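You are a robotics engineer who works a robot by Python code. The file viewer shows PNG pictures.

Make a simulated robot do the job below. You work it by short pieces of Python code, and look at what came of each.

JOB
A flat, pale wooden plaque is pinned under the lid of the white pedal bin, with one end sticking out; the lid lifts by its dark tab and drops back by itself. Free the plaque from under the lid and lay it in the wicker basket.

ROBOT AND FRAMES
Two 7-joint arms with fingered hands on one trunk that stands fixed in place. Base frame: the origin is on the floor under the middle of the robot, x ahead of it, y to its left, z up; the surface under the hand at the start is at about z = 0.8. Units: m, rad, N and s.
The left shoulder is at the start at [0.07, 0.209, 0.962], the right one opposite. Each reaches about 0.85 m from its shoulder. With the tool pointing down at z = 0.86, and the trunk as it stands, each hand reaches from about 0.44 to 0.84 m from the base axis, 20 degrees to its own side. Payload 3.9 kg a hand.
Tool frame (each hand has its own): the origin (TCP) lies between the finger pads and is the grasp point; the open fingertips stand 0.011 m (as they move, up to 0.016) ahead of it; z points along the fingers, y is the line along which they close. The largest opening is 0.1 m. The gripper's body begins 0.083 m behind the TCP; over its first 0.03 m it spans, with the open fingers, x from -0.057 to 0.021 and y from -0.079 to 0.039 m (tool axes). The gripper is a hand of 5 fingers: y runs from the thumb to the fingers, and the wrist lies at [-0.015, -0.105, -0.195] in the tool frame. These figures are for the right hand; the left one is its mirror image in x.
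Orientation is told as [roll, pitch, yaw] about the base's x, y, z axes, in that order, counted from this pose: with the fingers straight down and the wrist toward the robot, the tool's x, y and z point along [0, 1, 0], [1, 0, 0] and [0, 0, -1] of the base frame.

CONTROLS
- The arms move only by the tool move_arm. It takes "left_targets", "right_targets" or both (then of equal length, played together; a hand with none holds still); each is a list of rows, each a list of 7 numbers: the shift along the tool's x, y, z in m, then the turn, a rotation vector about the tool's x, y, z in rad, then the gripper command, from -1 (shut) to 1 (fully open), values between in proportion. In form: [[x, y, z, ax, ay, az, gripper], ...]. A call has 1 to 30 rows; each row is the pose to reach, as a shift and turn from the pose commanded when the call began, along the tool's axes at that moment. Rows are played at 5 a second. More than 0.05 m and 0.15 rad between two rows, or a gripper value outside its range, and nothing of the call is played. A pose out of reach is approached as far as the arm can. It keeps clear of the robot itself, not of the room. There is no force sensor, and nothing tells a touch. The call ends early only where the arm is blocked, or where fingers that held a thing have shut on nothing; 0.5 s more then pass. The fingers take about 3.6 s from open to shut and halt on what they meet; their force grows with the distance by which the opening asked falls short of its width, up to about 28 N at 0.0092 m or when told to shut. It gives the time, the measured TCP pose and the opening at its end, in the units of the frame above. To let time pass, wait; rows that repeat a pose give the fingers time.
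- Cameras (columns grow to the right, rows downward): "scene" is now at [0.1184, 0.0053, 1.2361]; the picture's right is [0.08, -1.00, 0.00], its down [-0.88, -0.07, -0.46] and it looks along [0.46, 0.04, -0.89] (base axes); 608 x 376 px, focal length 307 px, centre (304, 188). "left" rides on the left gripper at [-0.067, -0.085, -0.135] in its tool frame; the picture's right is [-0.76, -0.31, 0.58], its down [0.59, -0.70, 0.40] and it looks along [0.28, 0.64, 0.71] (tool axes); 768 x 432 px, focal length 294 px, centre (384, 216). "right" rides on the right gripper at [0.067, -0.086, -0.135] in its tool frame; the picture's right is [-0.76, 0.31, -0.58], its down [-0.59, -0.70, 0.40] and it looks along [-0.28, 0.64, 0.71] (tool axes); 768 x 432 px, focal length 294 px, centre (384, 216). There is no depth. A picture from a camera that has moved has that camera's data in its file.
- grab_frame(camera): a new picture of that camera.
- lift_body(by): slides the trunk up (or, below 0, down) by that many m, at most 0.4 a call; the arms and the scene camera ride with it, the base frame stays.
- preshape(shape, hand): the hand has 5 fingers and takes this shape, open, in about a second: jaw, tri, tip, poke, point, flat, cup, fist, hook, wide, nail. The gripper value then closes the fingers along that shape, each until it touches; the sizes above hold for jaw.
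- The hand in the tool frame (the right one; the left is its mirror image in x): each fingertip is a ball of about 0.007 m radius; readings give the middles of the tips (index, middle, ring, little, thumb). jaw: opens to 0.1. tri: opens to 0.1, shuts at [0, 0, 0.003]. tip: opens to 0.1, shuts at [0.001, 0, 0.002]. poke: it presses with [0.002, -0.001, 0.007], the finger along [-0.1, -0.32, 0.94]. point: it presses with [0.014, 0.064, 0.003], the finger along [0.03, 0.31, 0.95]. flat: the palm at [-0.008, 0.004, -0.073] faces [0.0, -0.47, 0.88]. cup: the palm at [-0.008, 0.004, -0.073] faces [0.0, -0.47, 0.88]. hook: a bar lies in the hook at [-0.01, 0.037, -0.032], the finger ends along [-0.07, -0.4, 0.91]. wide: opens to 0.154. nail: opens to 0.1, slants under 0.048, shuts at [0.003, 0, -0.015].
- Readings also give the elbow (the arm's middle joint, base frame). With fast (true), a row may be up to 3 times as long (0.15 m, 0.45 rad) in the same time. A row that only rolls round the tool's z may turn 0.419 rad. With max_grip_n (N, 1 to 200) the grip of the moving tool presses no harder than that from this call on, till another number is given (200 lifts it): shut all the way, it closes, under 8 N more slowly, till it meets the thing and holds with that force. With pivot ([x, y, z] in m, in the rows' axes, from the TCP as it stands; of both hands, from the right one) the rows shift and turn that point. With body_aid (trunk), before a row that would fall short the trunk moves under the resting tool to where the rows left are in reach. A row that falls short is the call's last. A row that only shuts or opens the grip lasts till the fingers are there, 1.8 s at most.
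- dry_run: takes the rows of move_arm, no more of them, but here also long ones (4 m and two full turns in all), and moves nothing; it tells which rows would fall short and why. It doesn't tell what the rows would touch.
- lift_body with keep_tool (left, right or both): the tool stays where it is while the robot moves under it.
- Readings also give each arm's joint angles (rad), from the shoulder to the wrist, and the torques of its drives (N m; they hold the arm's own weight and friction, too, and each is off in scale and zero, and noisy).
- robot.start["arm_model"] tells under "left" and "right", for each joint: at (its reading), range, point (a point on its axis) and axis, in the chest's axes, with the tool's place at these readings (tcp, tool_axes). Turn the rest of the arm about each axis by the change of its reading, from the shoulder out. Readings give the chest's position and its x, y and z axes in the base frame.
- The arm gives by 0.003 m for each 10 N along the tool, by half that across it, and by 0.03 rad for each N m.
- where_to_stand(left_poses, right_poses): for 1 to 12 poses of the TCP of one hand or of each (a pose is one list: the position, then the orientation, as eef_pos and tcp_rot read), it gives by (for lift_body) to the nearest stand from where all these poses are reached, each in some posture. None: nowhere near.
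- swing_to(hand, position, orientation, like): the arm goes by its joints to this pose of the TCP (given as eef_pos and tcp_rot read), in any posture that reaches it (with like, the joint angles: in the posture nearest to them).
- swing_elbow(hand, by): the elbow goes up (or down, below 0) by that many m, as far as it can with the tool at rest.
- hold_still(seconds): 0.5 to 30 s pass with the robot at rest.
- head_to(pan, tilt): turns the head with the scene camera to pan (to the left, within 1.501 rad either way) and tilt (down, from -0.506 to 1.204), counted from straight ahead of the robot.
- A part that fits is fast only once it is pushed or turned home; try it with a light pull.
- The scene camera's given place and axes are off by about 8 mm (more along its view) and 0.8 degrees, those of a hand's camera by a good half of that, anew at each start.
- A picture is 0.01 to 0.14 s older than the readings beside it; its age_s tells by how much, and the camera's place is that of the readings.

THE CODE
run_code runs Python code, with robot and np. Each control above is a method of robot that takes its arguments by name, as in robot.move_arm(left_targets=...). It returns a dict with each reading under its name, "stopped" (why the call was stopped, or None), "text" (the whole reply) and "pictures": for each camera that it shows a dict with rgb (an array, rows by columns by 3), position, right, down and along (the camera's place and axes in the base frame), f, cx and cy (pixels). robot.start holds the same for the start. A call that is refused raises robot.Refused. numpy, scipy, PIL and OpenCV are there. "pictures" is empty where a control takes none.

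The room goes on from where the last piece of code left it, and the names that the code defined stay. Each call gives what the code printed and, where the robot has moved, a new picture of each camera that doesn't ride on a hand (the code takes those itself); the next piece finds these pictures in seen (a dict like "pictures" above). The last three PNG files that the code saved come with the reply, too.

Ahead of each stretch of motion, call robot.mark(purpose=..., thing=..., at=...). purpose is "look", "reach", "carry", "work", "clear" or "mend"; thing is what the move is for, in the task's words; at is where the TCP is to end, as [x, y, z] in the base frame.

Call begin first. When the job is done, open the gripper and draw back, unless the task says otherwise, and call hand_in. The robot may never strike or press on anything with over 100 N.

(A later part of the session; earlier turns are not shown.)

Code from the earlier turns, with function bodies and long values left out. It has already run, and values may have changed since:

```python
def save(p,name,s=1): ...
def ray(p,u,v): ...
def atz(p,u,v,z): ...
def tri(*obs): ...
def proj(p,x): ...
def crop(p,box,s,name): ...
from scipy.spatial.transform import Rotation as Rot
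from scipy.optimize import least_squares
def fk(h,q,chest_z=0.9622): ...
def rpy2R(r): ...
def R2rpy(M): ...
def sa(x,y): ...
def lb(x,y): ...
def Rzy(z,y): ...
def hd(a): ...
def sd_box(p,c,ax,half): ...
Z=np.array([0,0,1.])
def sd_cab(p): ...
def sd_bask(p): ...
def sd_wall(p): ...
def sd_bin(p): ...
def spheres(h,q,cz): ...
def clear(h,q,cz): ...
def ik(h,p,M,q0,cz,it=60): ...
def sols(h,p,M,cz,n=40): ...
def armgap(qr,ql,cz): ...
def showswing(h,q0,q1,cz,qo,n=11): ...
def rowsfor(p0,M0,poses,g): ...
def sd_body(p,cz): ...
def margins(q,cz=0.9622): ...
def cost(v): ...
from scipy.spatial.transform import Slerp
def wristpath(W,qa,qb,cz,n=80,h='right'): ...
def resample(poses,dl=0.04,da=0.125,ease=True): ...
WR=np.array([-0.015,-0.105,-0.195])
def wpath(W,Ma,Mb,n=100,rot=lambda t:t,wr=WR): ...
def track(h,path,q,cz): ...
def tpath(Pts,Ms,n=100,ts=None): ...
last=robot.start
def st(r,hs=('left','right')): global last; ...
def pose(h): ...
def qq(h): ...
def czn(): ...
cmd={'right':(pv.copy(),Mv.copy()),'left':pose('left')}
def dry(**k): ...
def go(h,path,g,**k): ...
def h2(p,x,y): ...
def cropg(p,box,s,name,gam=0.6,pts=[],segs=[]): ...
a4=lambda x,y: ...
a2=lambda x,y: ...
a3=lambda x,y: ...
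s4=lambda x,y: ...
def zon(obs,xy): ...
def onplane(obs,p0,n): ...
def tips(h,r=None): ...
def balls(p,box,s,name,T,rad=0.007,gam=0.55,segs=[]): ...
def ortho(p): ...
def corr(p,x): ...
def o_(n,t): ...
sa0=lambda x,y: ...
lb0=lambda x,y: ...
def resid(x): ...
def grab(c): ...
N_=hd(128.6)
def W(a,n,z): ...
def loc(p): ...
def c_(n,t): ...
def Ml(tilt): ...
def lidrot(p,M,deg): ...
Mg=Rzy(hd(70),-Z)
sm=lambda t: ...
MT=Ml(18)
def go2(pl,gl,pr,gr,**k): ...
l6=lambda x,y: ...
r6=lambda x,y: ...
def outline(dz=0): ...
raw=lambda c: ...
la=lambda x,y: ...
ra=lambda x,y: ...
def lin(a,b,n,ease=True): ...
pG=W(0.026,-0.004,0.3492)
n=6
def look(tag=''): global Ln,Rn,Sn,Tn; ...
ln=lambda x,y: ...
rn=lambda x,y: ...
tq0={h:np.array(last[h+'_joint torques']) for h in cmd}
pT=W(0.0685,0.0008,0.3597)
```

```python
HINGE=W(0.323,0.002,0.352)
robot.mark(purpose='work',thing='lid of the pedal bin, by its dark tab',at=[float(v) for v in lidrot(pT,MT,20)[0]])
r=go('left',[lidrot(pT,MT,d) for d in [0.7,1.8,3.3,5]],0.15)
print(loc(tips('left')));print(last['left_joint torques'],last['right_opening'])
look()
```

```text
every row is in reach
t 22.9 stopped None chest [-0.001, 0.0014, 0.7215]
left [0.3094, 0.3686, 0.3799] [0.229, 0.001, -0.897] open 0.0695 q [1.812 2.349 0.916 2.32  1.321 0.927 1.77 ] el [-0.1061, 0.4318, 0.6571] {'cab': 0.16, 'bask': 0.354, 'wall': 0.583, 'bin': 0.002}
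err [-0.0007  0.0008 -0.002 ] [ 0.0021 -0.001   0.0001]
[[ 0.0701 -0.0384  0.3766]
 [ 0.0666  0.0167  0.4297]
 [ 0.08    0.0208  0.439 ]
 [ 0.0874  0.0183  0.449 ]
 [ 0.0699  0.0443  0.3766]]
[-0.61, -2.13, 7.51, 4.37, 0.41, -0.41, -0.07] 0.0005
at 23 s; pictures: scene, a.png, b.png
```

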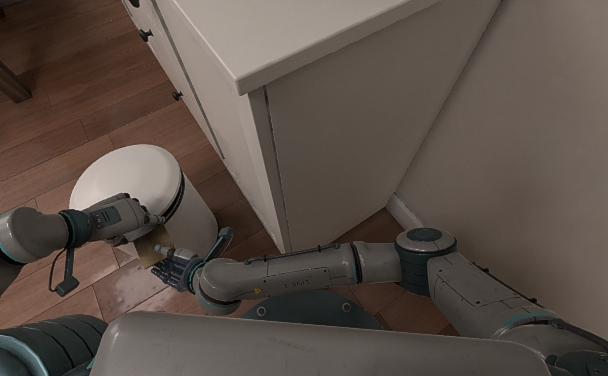

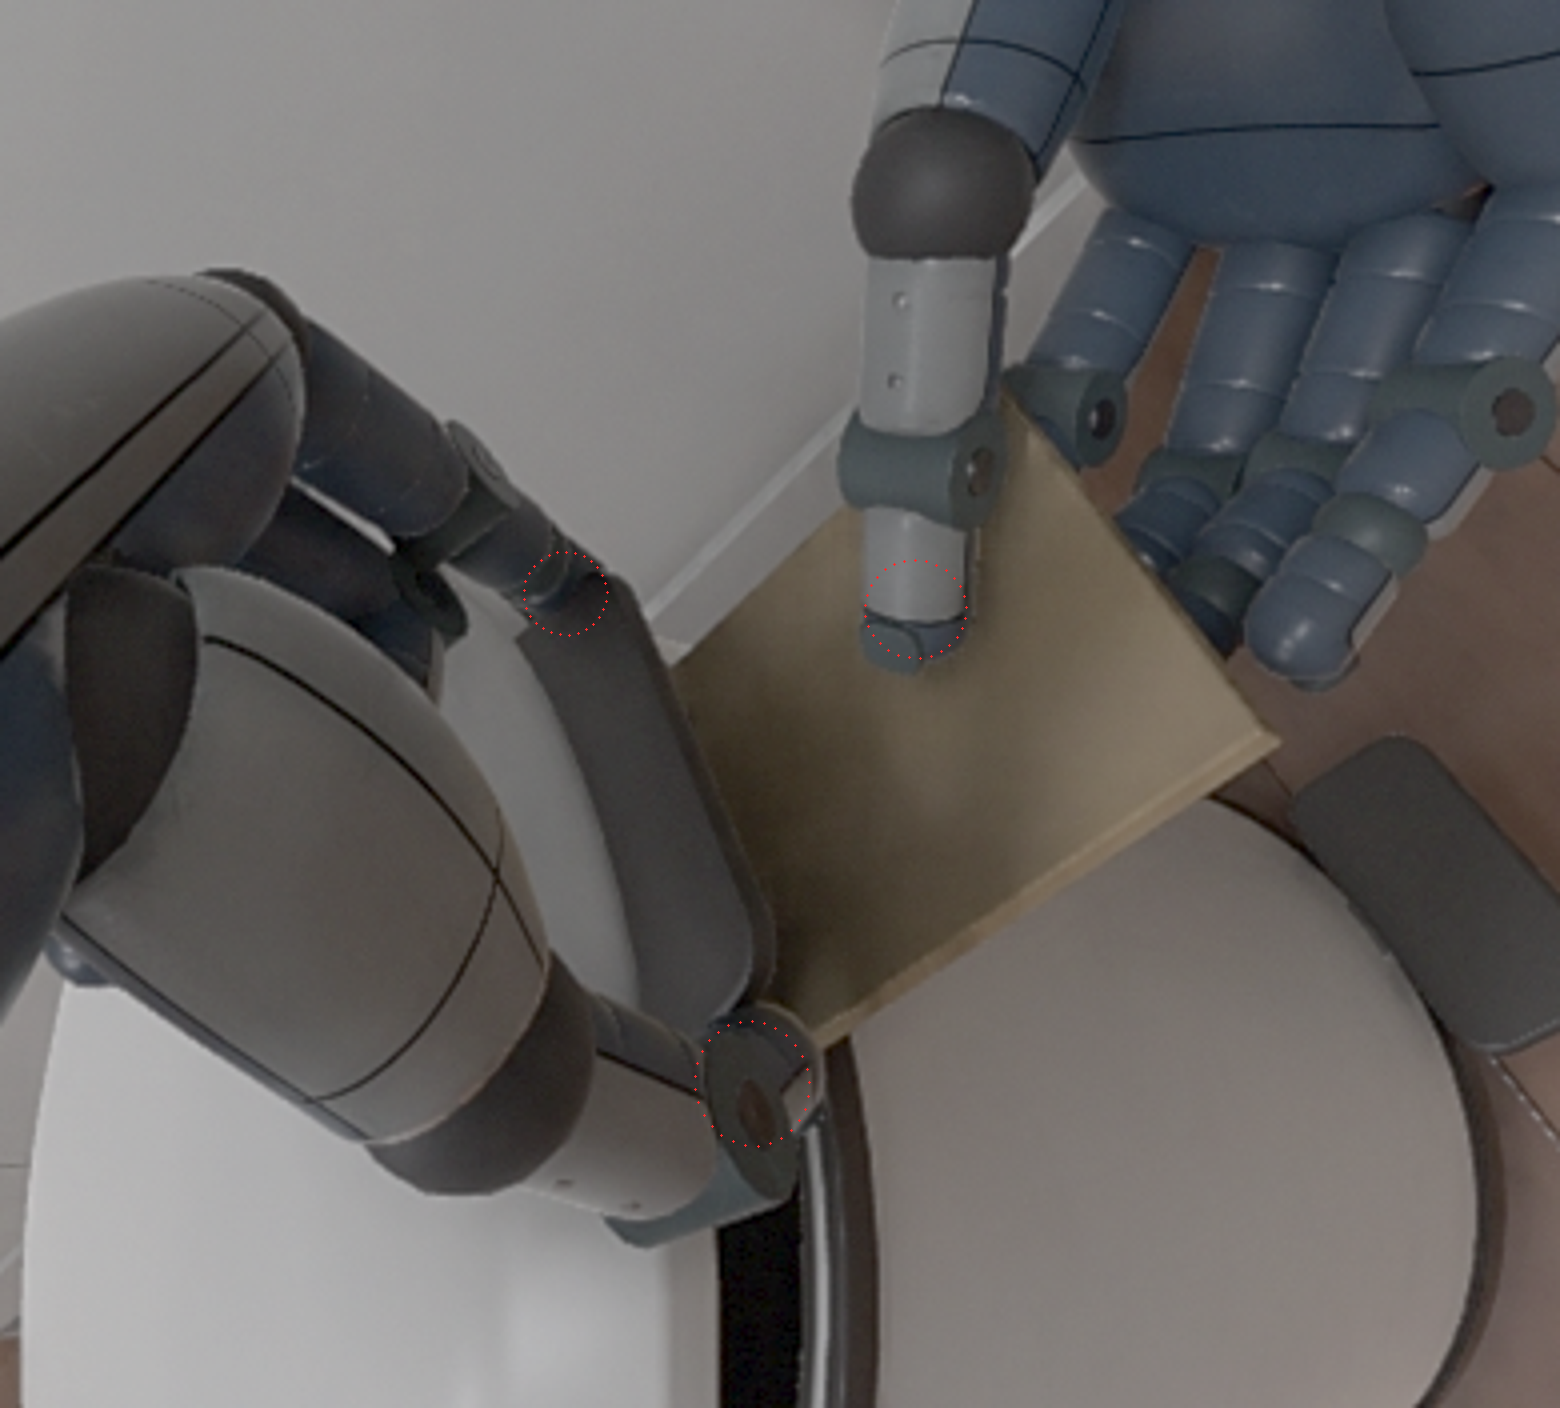

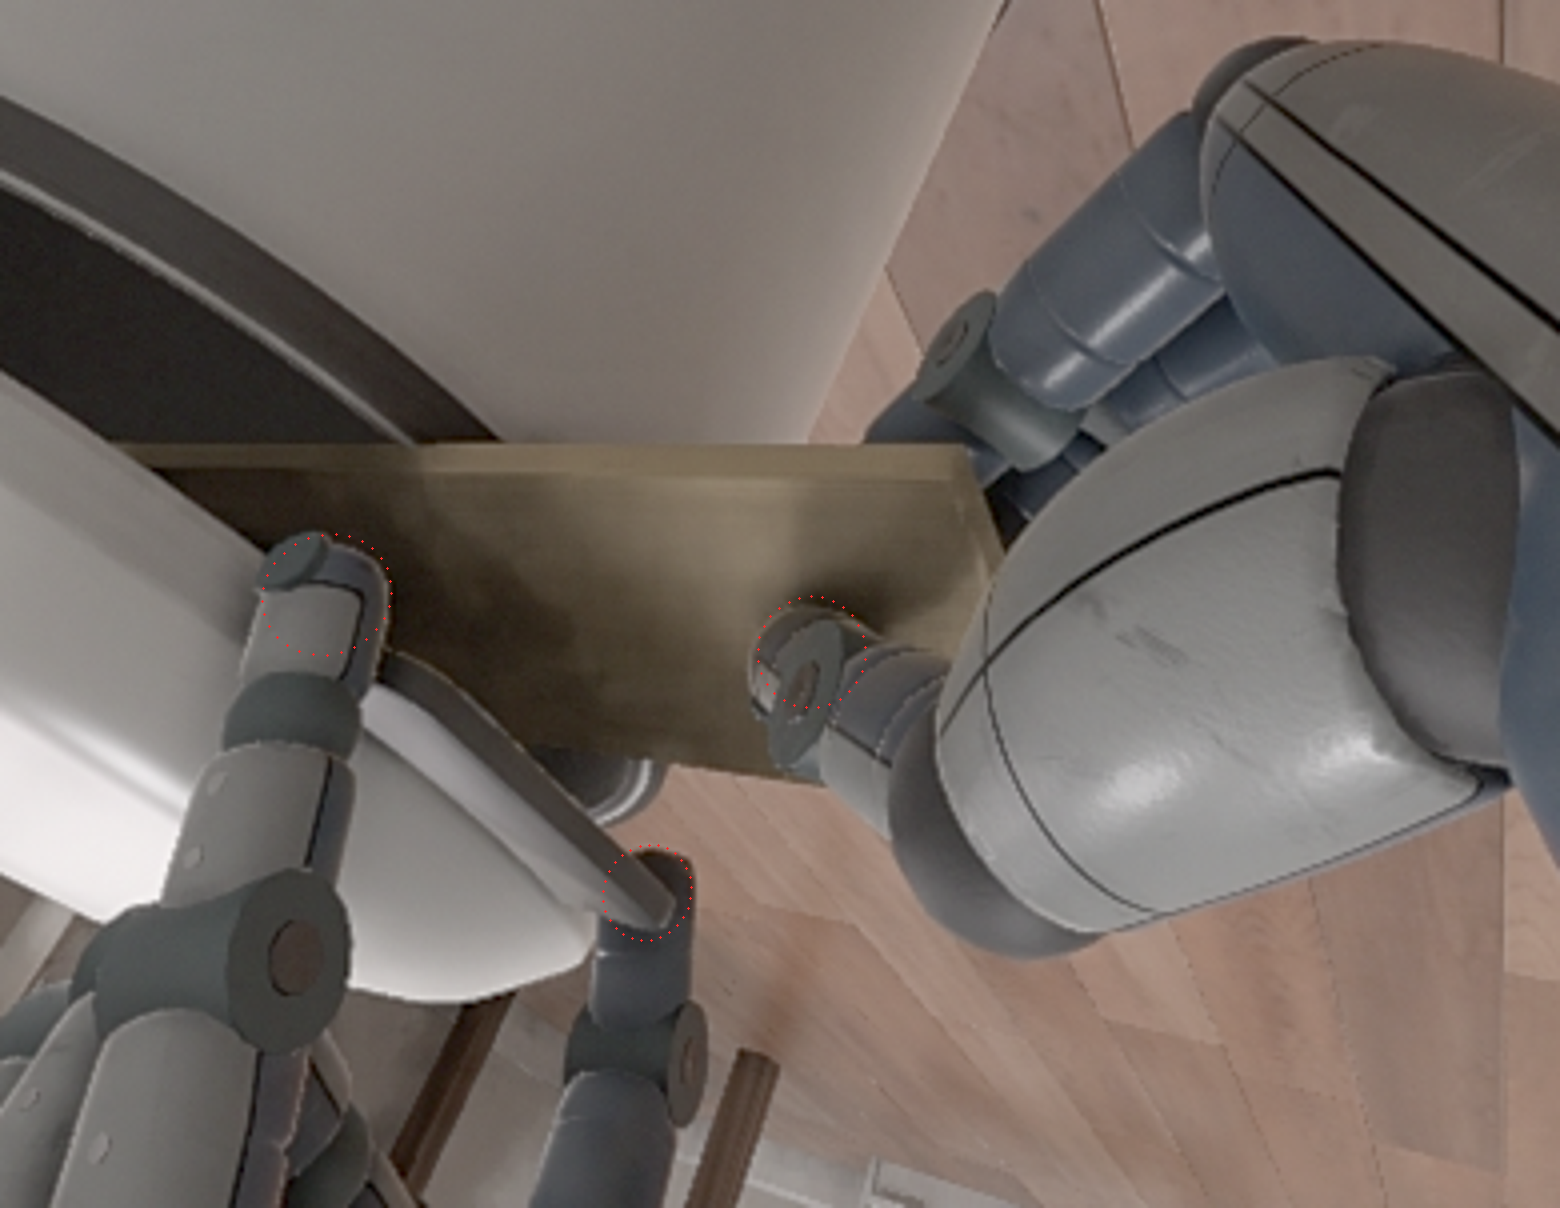

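```python
r=go('left',[lidrot(pT,MT,d) for d in [6.5,9,12,15,18,20.5,22]],0.15)
print(loc(tips('left')),loc(tips('right')));print(last['left_joint torques'],last['right_opening'])
Ln=grab('left');Rn=grab('right');Sn=grab('scene')
cropg(Ln,(0,0,768,432),2,'a.png');cropg(Rn,(0,0,768,432),2,'b.png');cropg(Sn,(40,120,260,310),6,'c.png')
```

```text
every row is in reach
t 24.7 stopped None chest [-0.0009, 0.0013, 0.7215]
left [0.3253, 0.3812, 0.4543] [-0.071, 0.001, -0.895] open 0.0694 q [1.848 2.142 1.166 2.147 1.527 1.368 1.789] el [-0.0556, 0.4661, 0.6769] {'cab': 0.16, 'bask': 0.311, 'wall': 0.582, 'bin': 0.072}
err [-0.0003  0.001  -0.0002] [0.     0.0016 0.0021]
[[ 0.0895 -0.0385  0.4511]
 [ 0.1018  0.0167  0.5029]
 [ 0.1172  0.0208  0.5078]
 [ 0.1273  0.0183  0.5151]
 [ 0.0891  0.0442  0.4512]] [[ 0.029  -0.0079  0.3426]
 [ 0.0222  0.008   0.3433]
 [ 0.0101  0.0187  0.3434]
 [-0.0086  0.0259  0.3425]
 [ 0.0265 -0.003   0.3576]]
[2.1, -3.04, 8.41, 1.05, 0.12, -0.06, -0.05] 0.0001
at 25 s; pictures: scene, a.png, b.png, c.png
```

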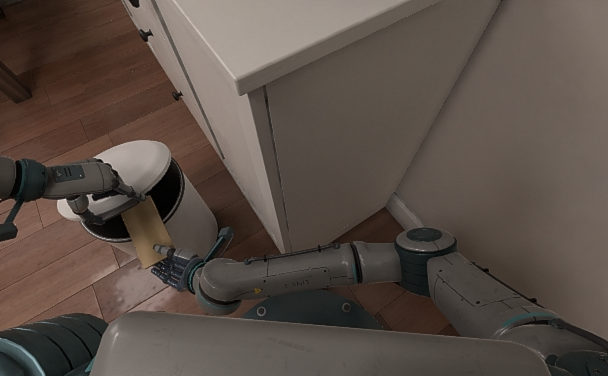

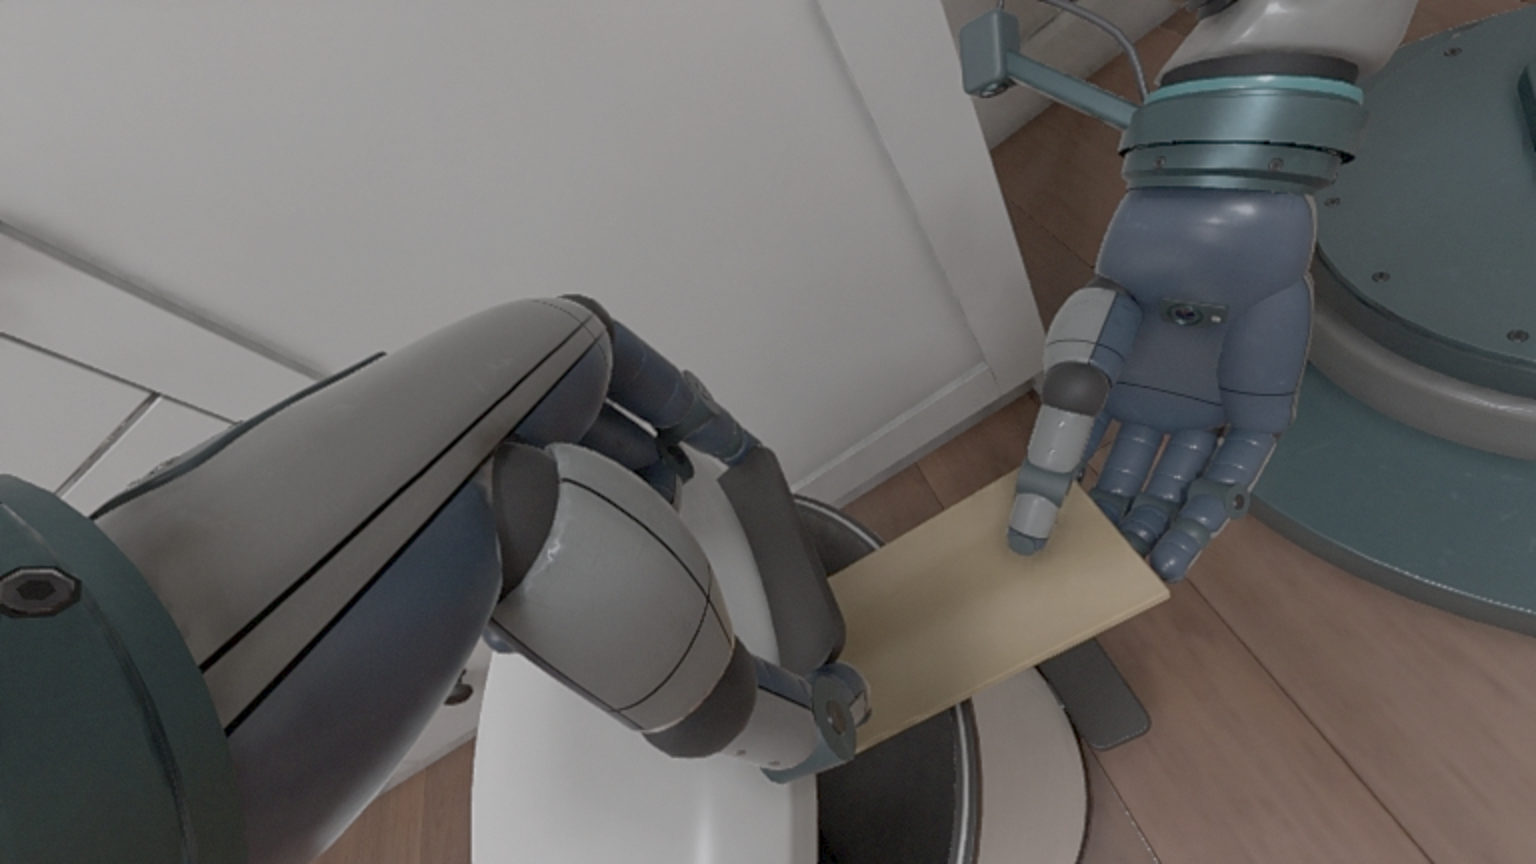

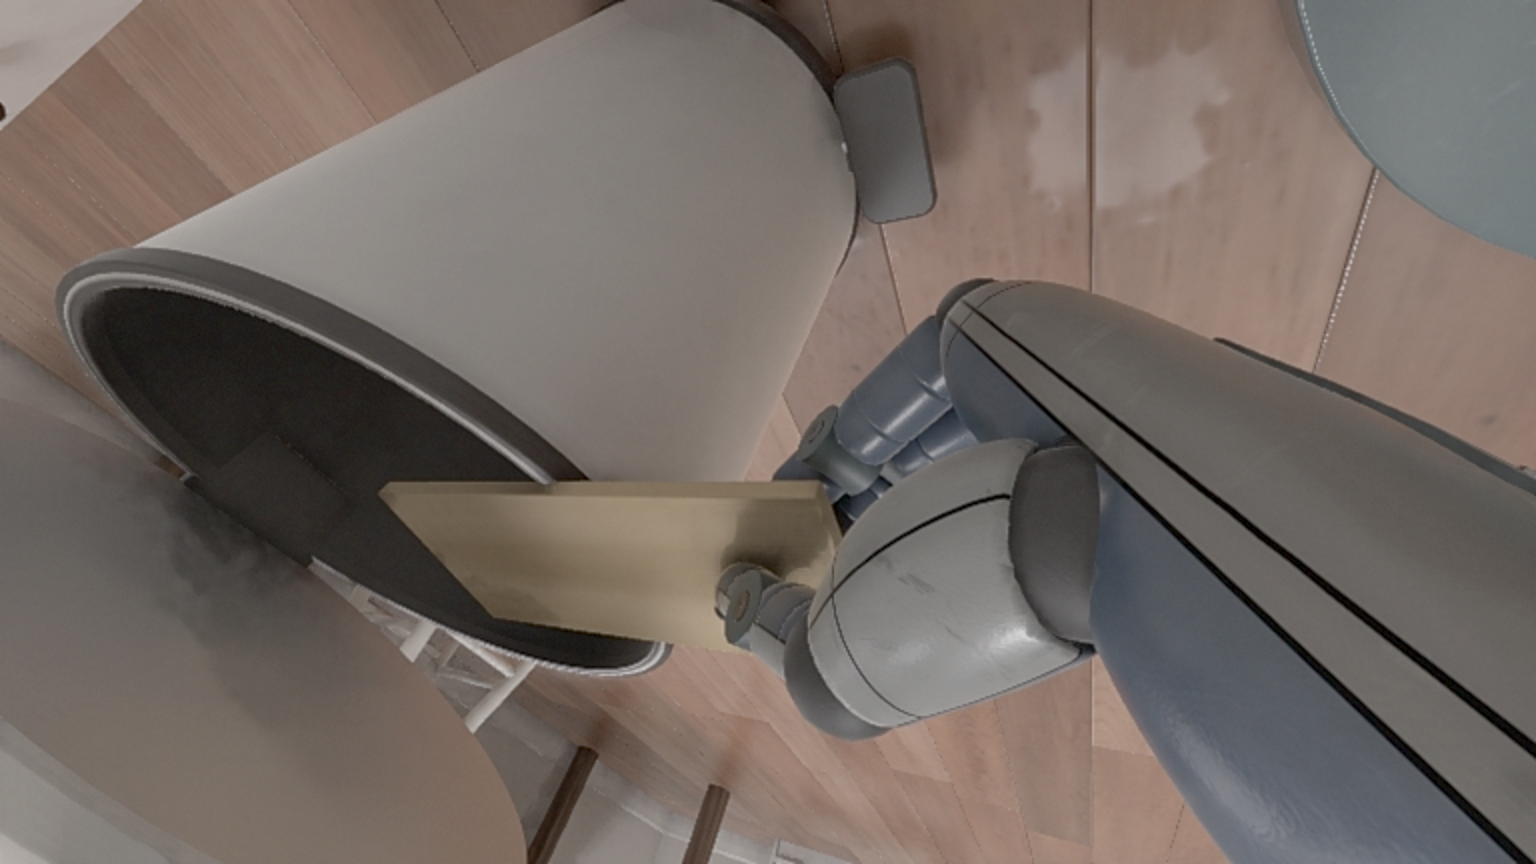

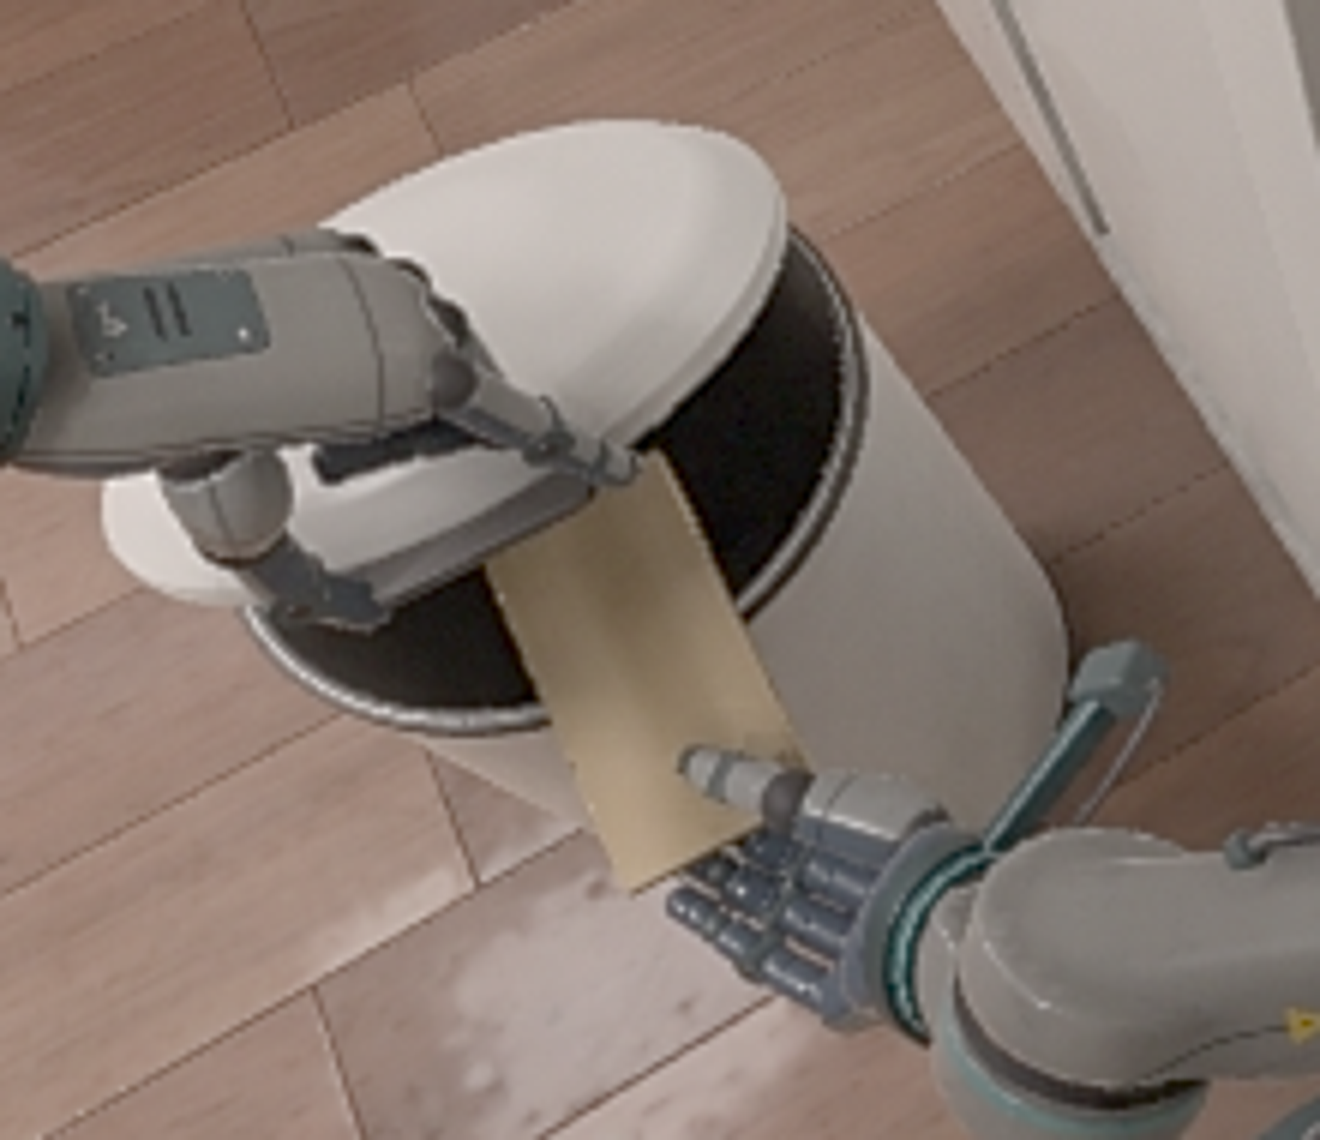

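```python
X,e=tri(h2(Rn,380,495),(Sn,40+658/6,120+447/6));print('far R',loc(X),e)
X,e=tri(h2(Rn,817,498),h2(Ln,1056,452));print('near R',loc(X),e)
X,e=tri((Sn,40+633/6,120+890/6),h2(Ln,1163,588));print('near L',loc(X),e)
Rheld=Rn
Mo=Rzy(hd(82),-Z);pO=W(-0.098,0.02,0.368)
dO=tpath([pG,W(0.012,-0.004,0.363),W(-0.04,0.003,0.368),pO],[Mg,Mg,Rzy(hd(74),-Z),Mo])
print(pO,pO+Mo@WR)
dry(right_targets=rowsfor(*cmd['right'],resample(dO,0.02,0.06),-1))
robot.mark(purpose='carry',thing='wooden plaque, out from under the lid',at=[float(v) for v in pO])
r=go('right',[(W(0.026,-0.004,0.352),Mg),(W(0.024,-0.004,0.357),Mg),(W(0.019,-0.004,0.361),Mg),(W(0.012,-0.004,0.363),Mg)],-1,max_grip_n=26)
print(last['right_fingertips'],last['left_opening'])
Ln=grab('left');Rn=grab('right');Sn=grab('scene')
cropg(Ln,(0,0,768,432),2,'a.png');cropg(Rn,(0,0,768,432),2,'b.png')
```

```text
far R [ 0.1596 -0.0329  0.354 ] [array([-2.1, -1. ]), array([-0.4,  0.5])]
near R [-0.0009 -0.03    0.3499] [array([1.2, 0.3]), array([-0.7,  0.1])]
near L [0.0013 0.0351 0.3556] [array([ 0.1, -0.2]), array([0.7, 0.3])]
[0.1668 0.2779 0.368 ] [0.1248 0.0869 0.473 ]
every row is in reach
every row is in reach
t 26.0 stopped None chest [-0.0008, 0.0013, 0.7215]
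right [0.2662, 0.3282, 0.3615] [2.99, 1.565, 1.072] open 0.0002 q [ 0.728  0.     1.342  1.717 -0.229  0.962  0.642] el [0.2579, -0.1792, 0.5026] {'cab': 0.063, 'bask': 0.302, 'wall': 0.212, 'bin': 0.071}
err [-0.0015  0.0004 -0.0015] [ 0.0051 -0.0028  0.0019]
[[0.007, 0.0072, 0.0026], [-0.0111, 0.0047, 0.0044], [-0.027, 0.0026, -0.0007], [-0.0434, 0.0066, -0.0125], [0.0026, -0.0079, 0.0024]] 0.0696
at 26 s; pictures: scene, a.png, b.png
```

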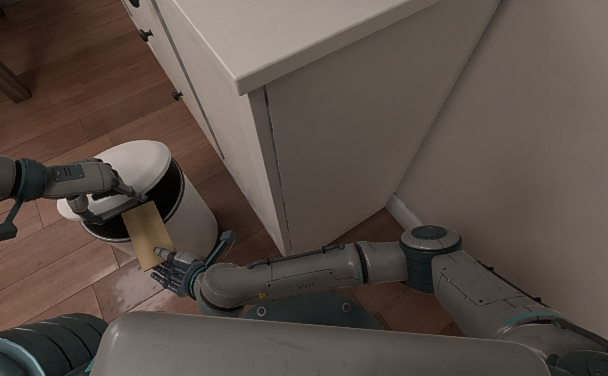

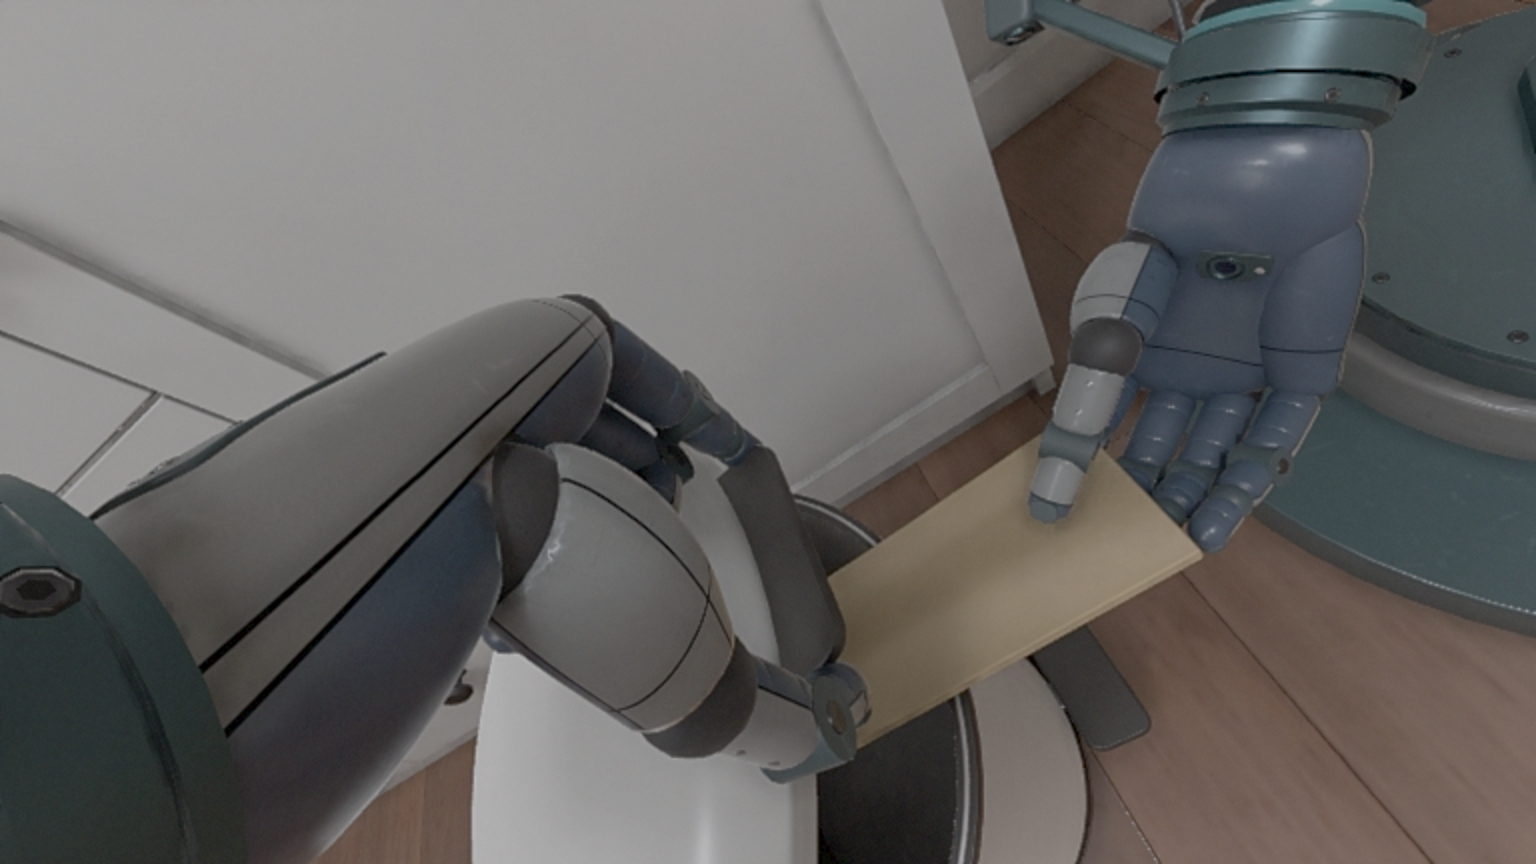

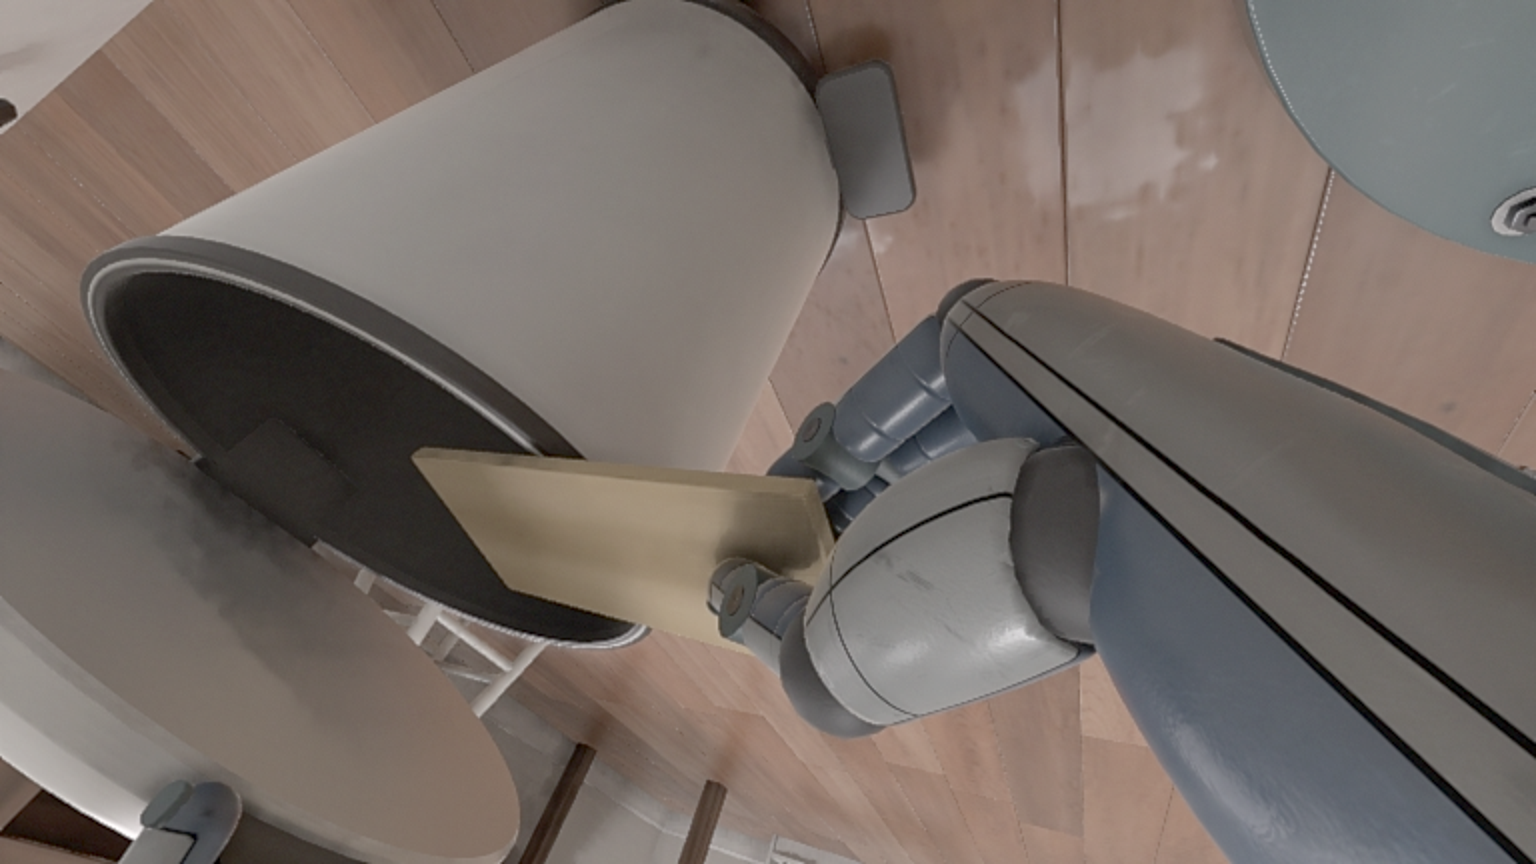

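```python
cropg(Sn,(90,180,210,290),10,'c.png');cropg(Rn,(190,200,430,340),6,'b.png');cropg(Ln,(400,200,640,400),6,'a.png')
```

```text
at 26 s; pictures: c.png, b.png, a.png
```

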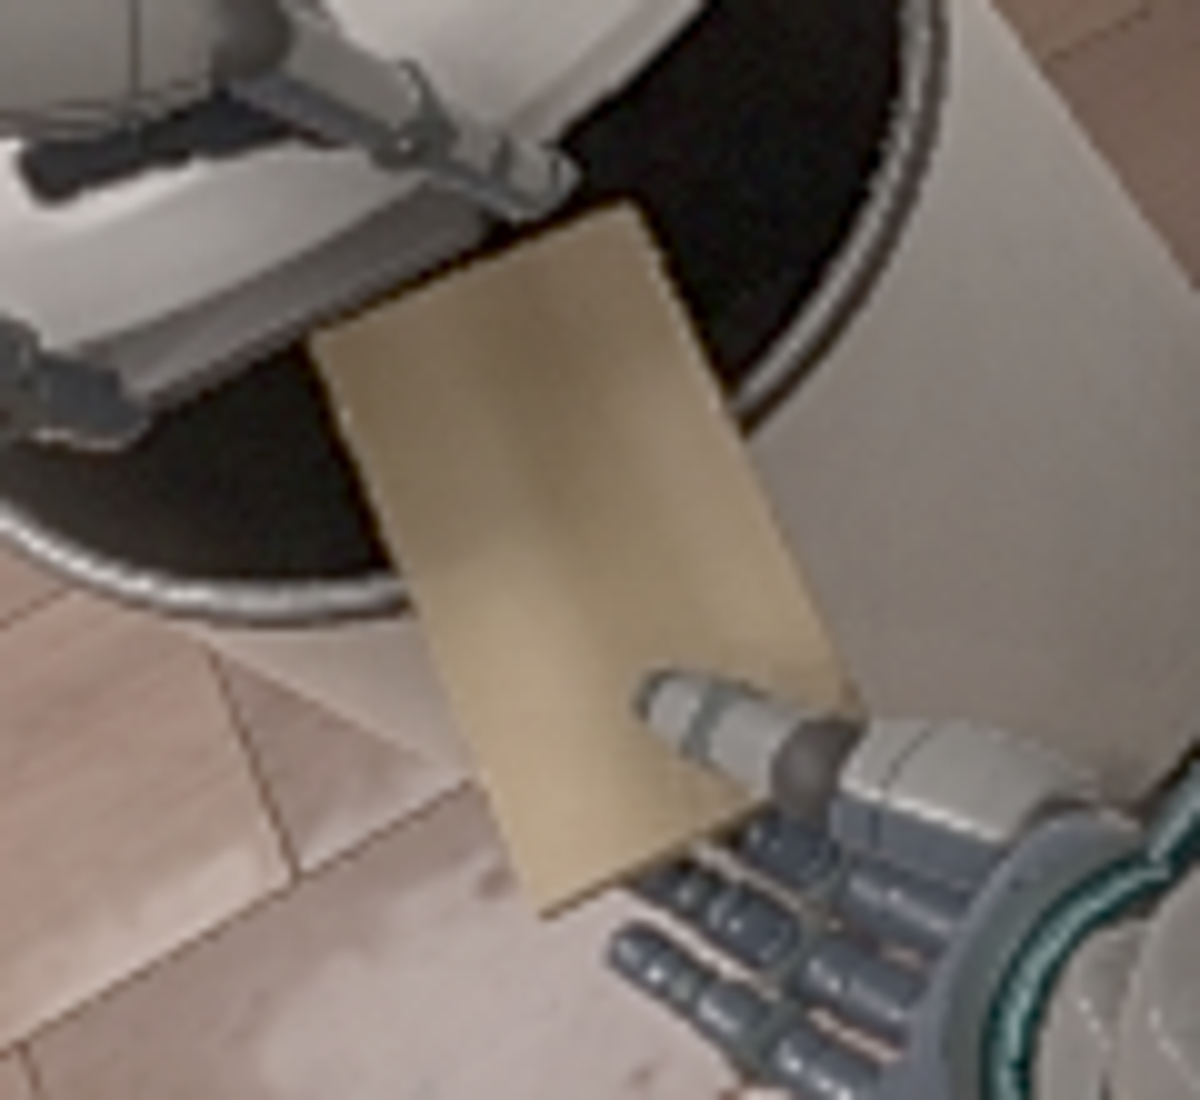

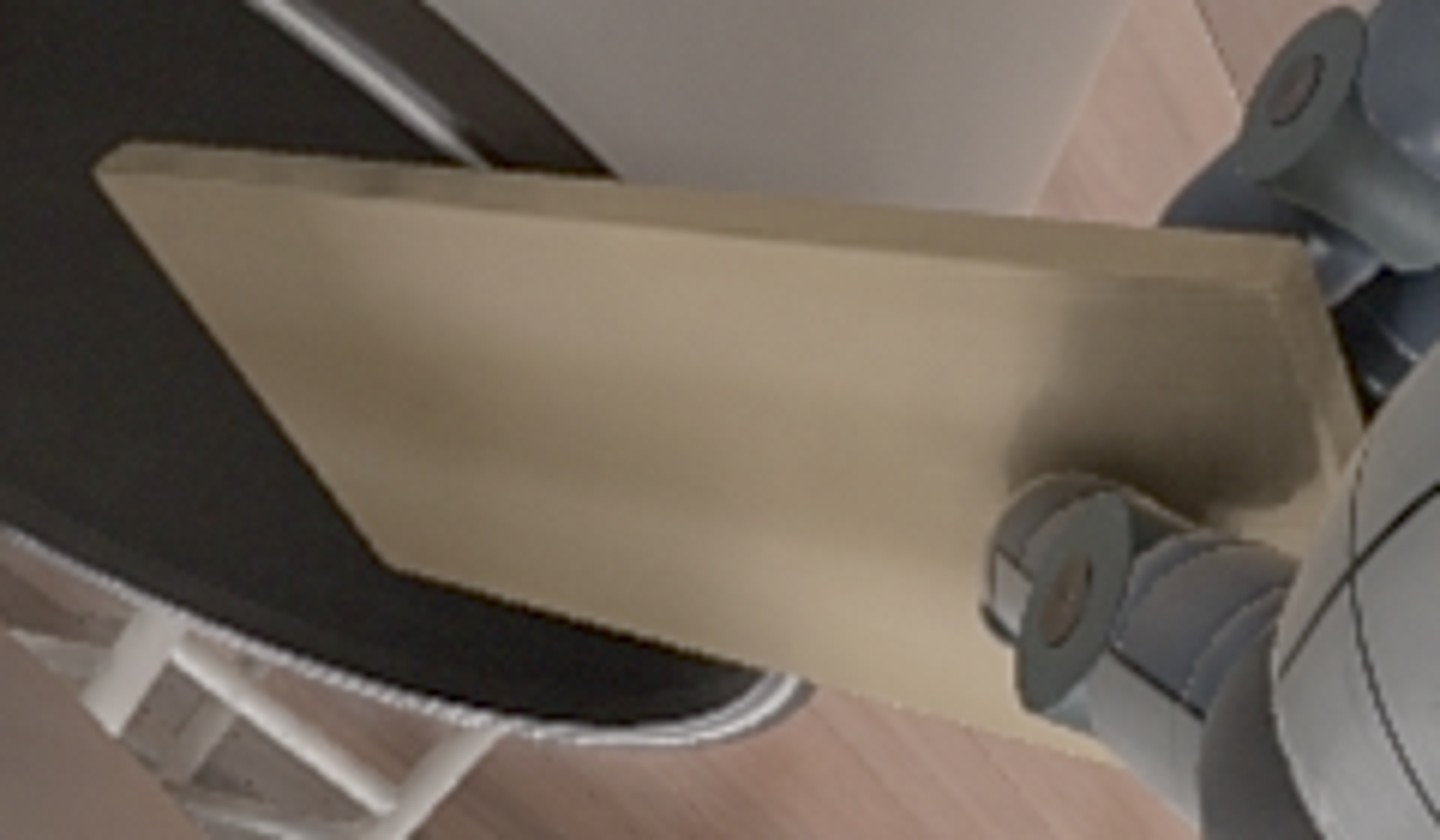

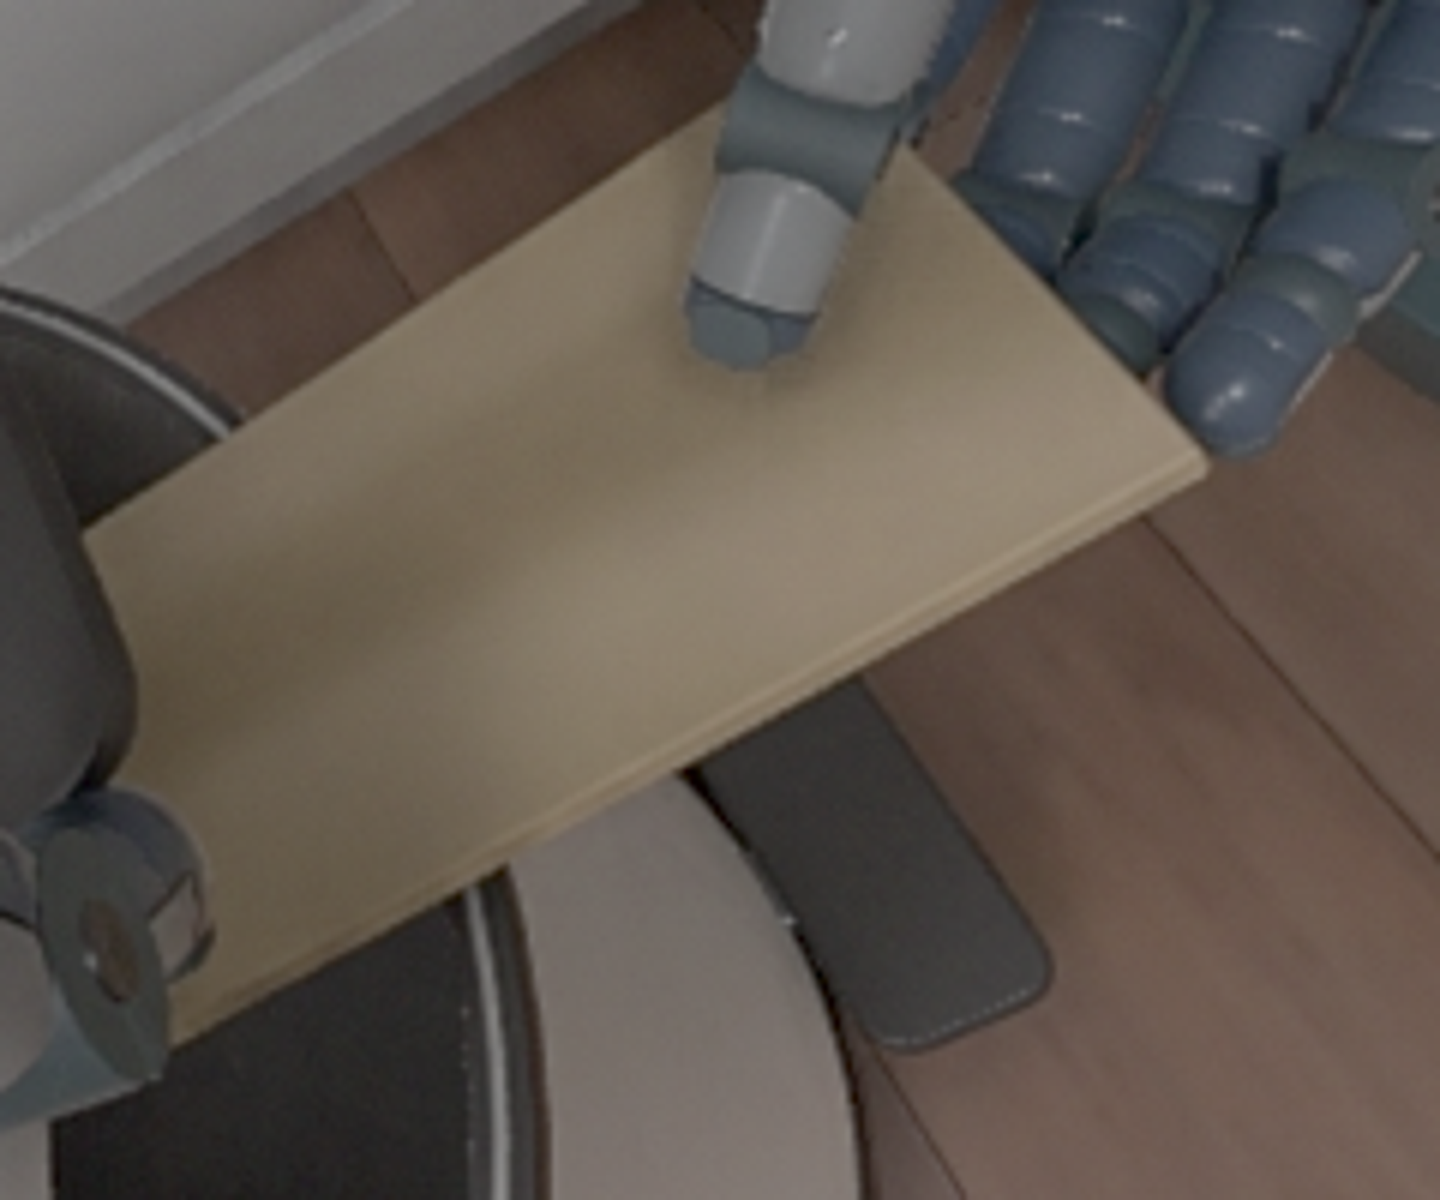

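```python
def corners(x,Lp=0.161,Wp=0.069):
    Rm=Rot.from_rotvec(x[3:6]).as_matrix()
    return {k:x[:3]+Rm@np.array(v) for k,v in dict(nR=[0,-Wp/2,0],nL=[0,Wp/2,0],fR=[Lp,-Wp/2,0],fL=[Lp,Wp/2,0]).items()}
sc=lambda x,y:(Sn,90+x/10,180+y/10);rc=lambda x,y:(Rn,190+x/6,200+y/6);lc=lambda x,y:(Ln,400+x/6,200+y/6)
obs=[('fR',sc(628,200)),('fL',sc(308,340)),('nL',sc(538,912)),('fR',rc(93,173)),('fL',rc(390,570)),('nR',rc(1283,287)),('nL',lc(1203,455))]
f=lambda x:np.concatenate([np.array(proj(o[0],corners(x,x[6])[k]))-o[1:] for k,o in obs])
s_=least_squares(f,np.r_[W(-0.015,0,0.365),0,0,0.67,0.16]);print(s_.x,s_.fun.round(1))
Cn=corners(s_.x,s_.x[6]);print({k:loc(v) for k,v in Cn.items()})
p_,M_=pose('right');print({k:(v-p_)@M_ for k,v in Cn.items()})
```

```text
[0.246  0.3163 0.3689 0.1265 0.1395 0.6639 0.1581] [-0.   0.4  0.6 -0.4 -0.1  0.   0.2  0.2 -0.2 -0.1 -0.3 -0.1  0.4 -0. ]
{'nR': array([-0.0126, -0.0335,  0.3633]), 'nL': array([-0.0116,  0.0346,  0.3744]), 'fR': array([ 0.1449, -0.0336,  0.3493]), 'fL': array([0.1459, 0.0345, 0.3605])}
{'nR': array([ 0.0138, -0.002 , -0.0363]), 'nL': array([-0.0437, -0.013 ,  0.0003]), 'fR': array([0.0962, 0.0128, 0.0979]), 'fL': array([0.0387, 0.0018, 0.1344])}
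at 26 s; pictures: none, as the robot has not moved
```

```python
Rprev=Rn
M1=Rot.from_rotvec(-N_*np.radians(3)).as_matrix()@Rzy(hd(72),-Z)
r=go('right',lin(cmd['right'],(W(-0.02,0.0,0.383),M1),5),-1)
print(last['right_fingertips'],last['left_opening'])
Ln=grab('left');Rn=grab('right');Sn=grab('scene')
cropg(Ln,(0,0,768,432),2,'a.png');cropg(Rn,(190,200,430,340),6,'b.png')
```

```text
every row is in reach
t 27.4 stopped None chest [-0.0008, 0.0013, 0.7211]
right [0.2408, 0.3106, 0.3827] [2.545, 1.515, 0.66] open 0.0007 q [ 0.716  0.061  1.316  1.855 -0.333  1.023  0.634] el [0.2526, -0.1951, 0.4991] {'cab': 0.073, 'bask': 0.309, 'wall': 0.2, 'bin': 0.1}
err [ 0.0006 -0.0004 -0.0003] [ 0.0015 -0.0032 -0.0001]
[[0.0069, 0.0084, 0.0027], [-0.0107, 0.0048, 0.0044], [-0.0277, 0.0029, -0.0007], [-0.0434, 0.0066, -0.0125], [0.0022, -0.0065, 0.0023]] 0.0696
at 27 s; pictures: scene, a.png, b.png
```

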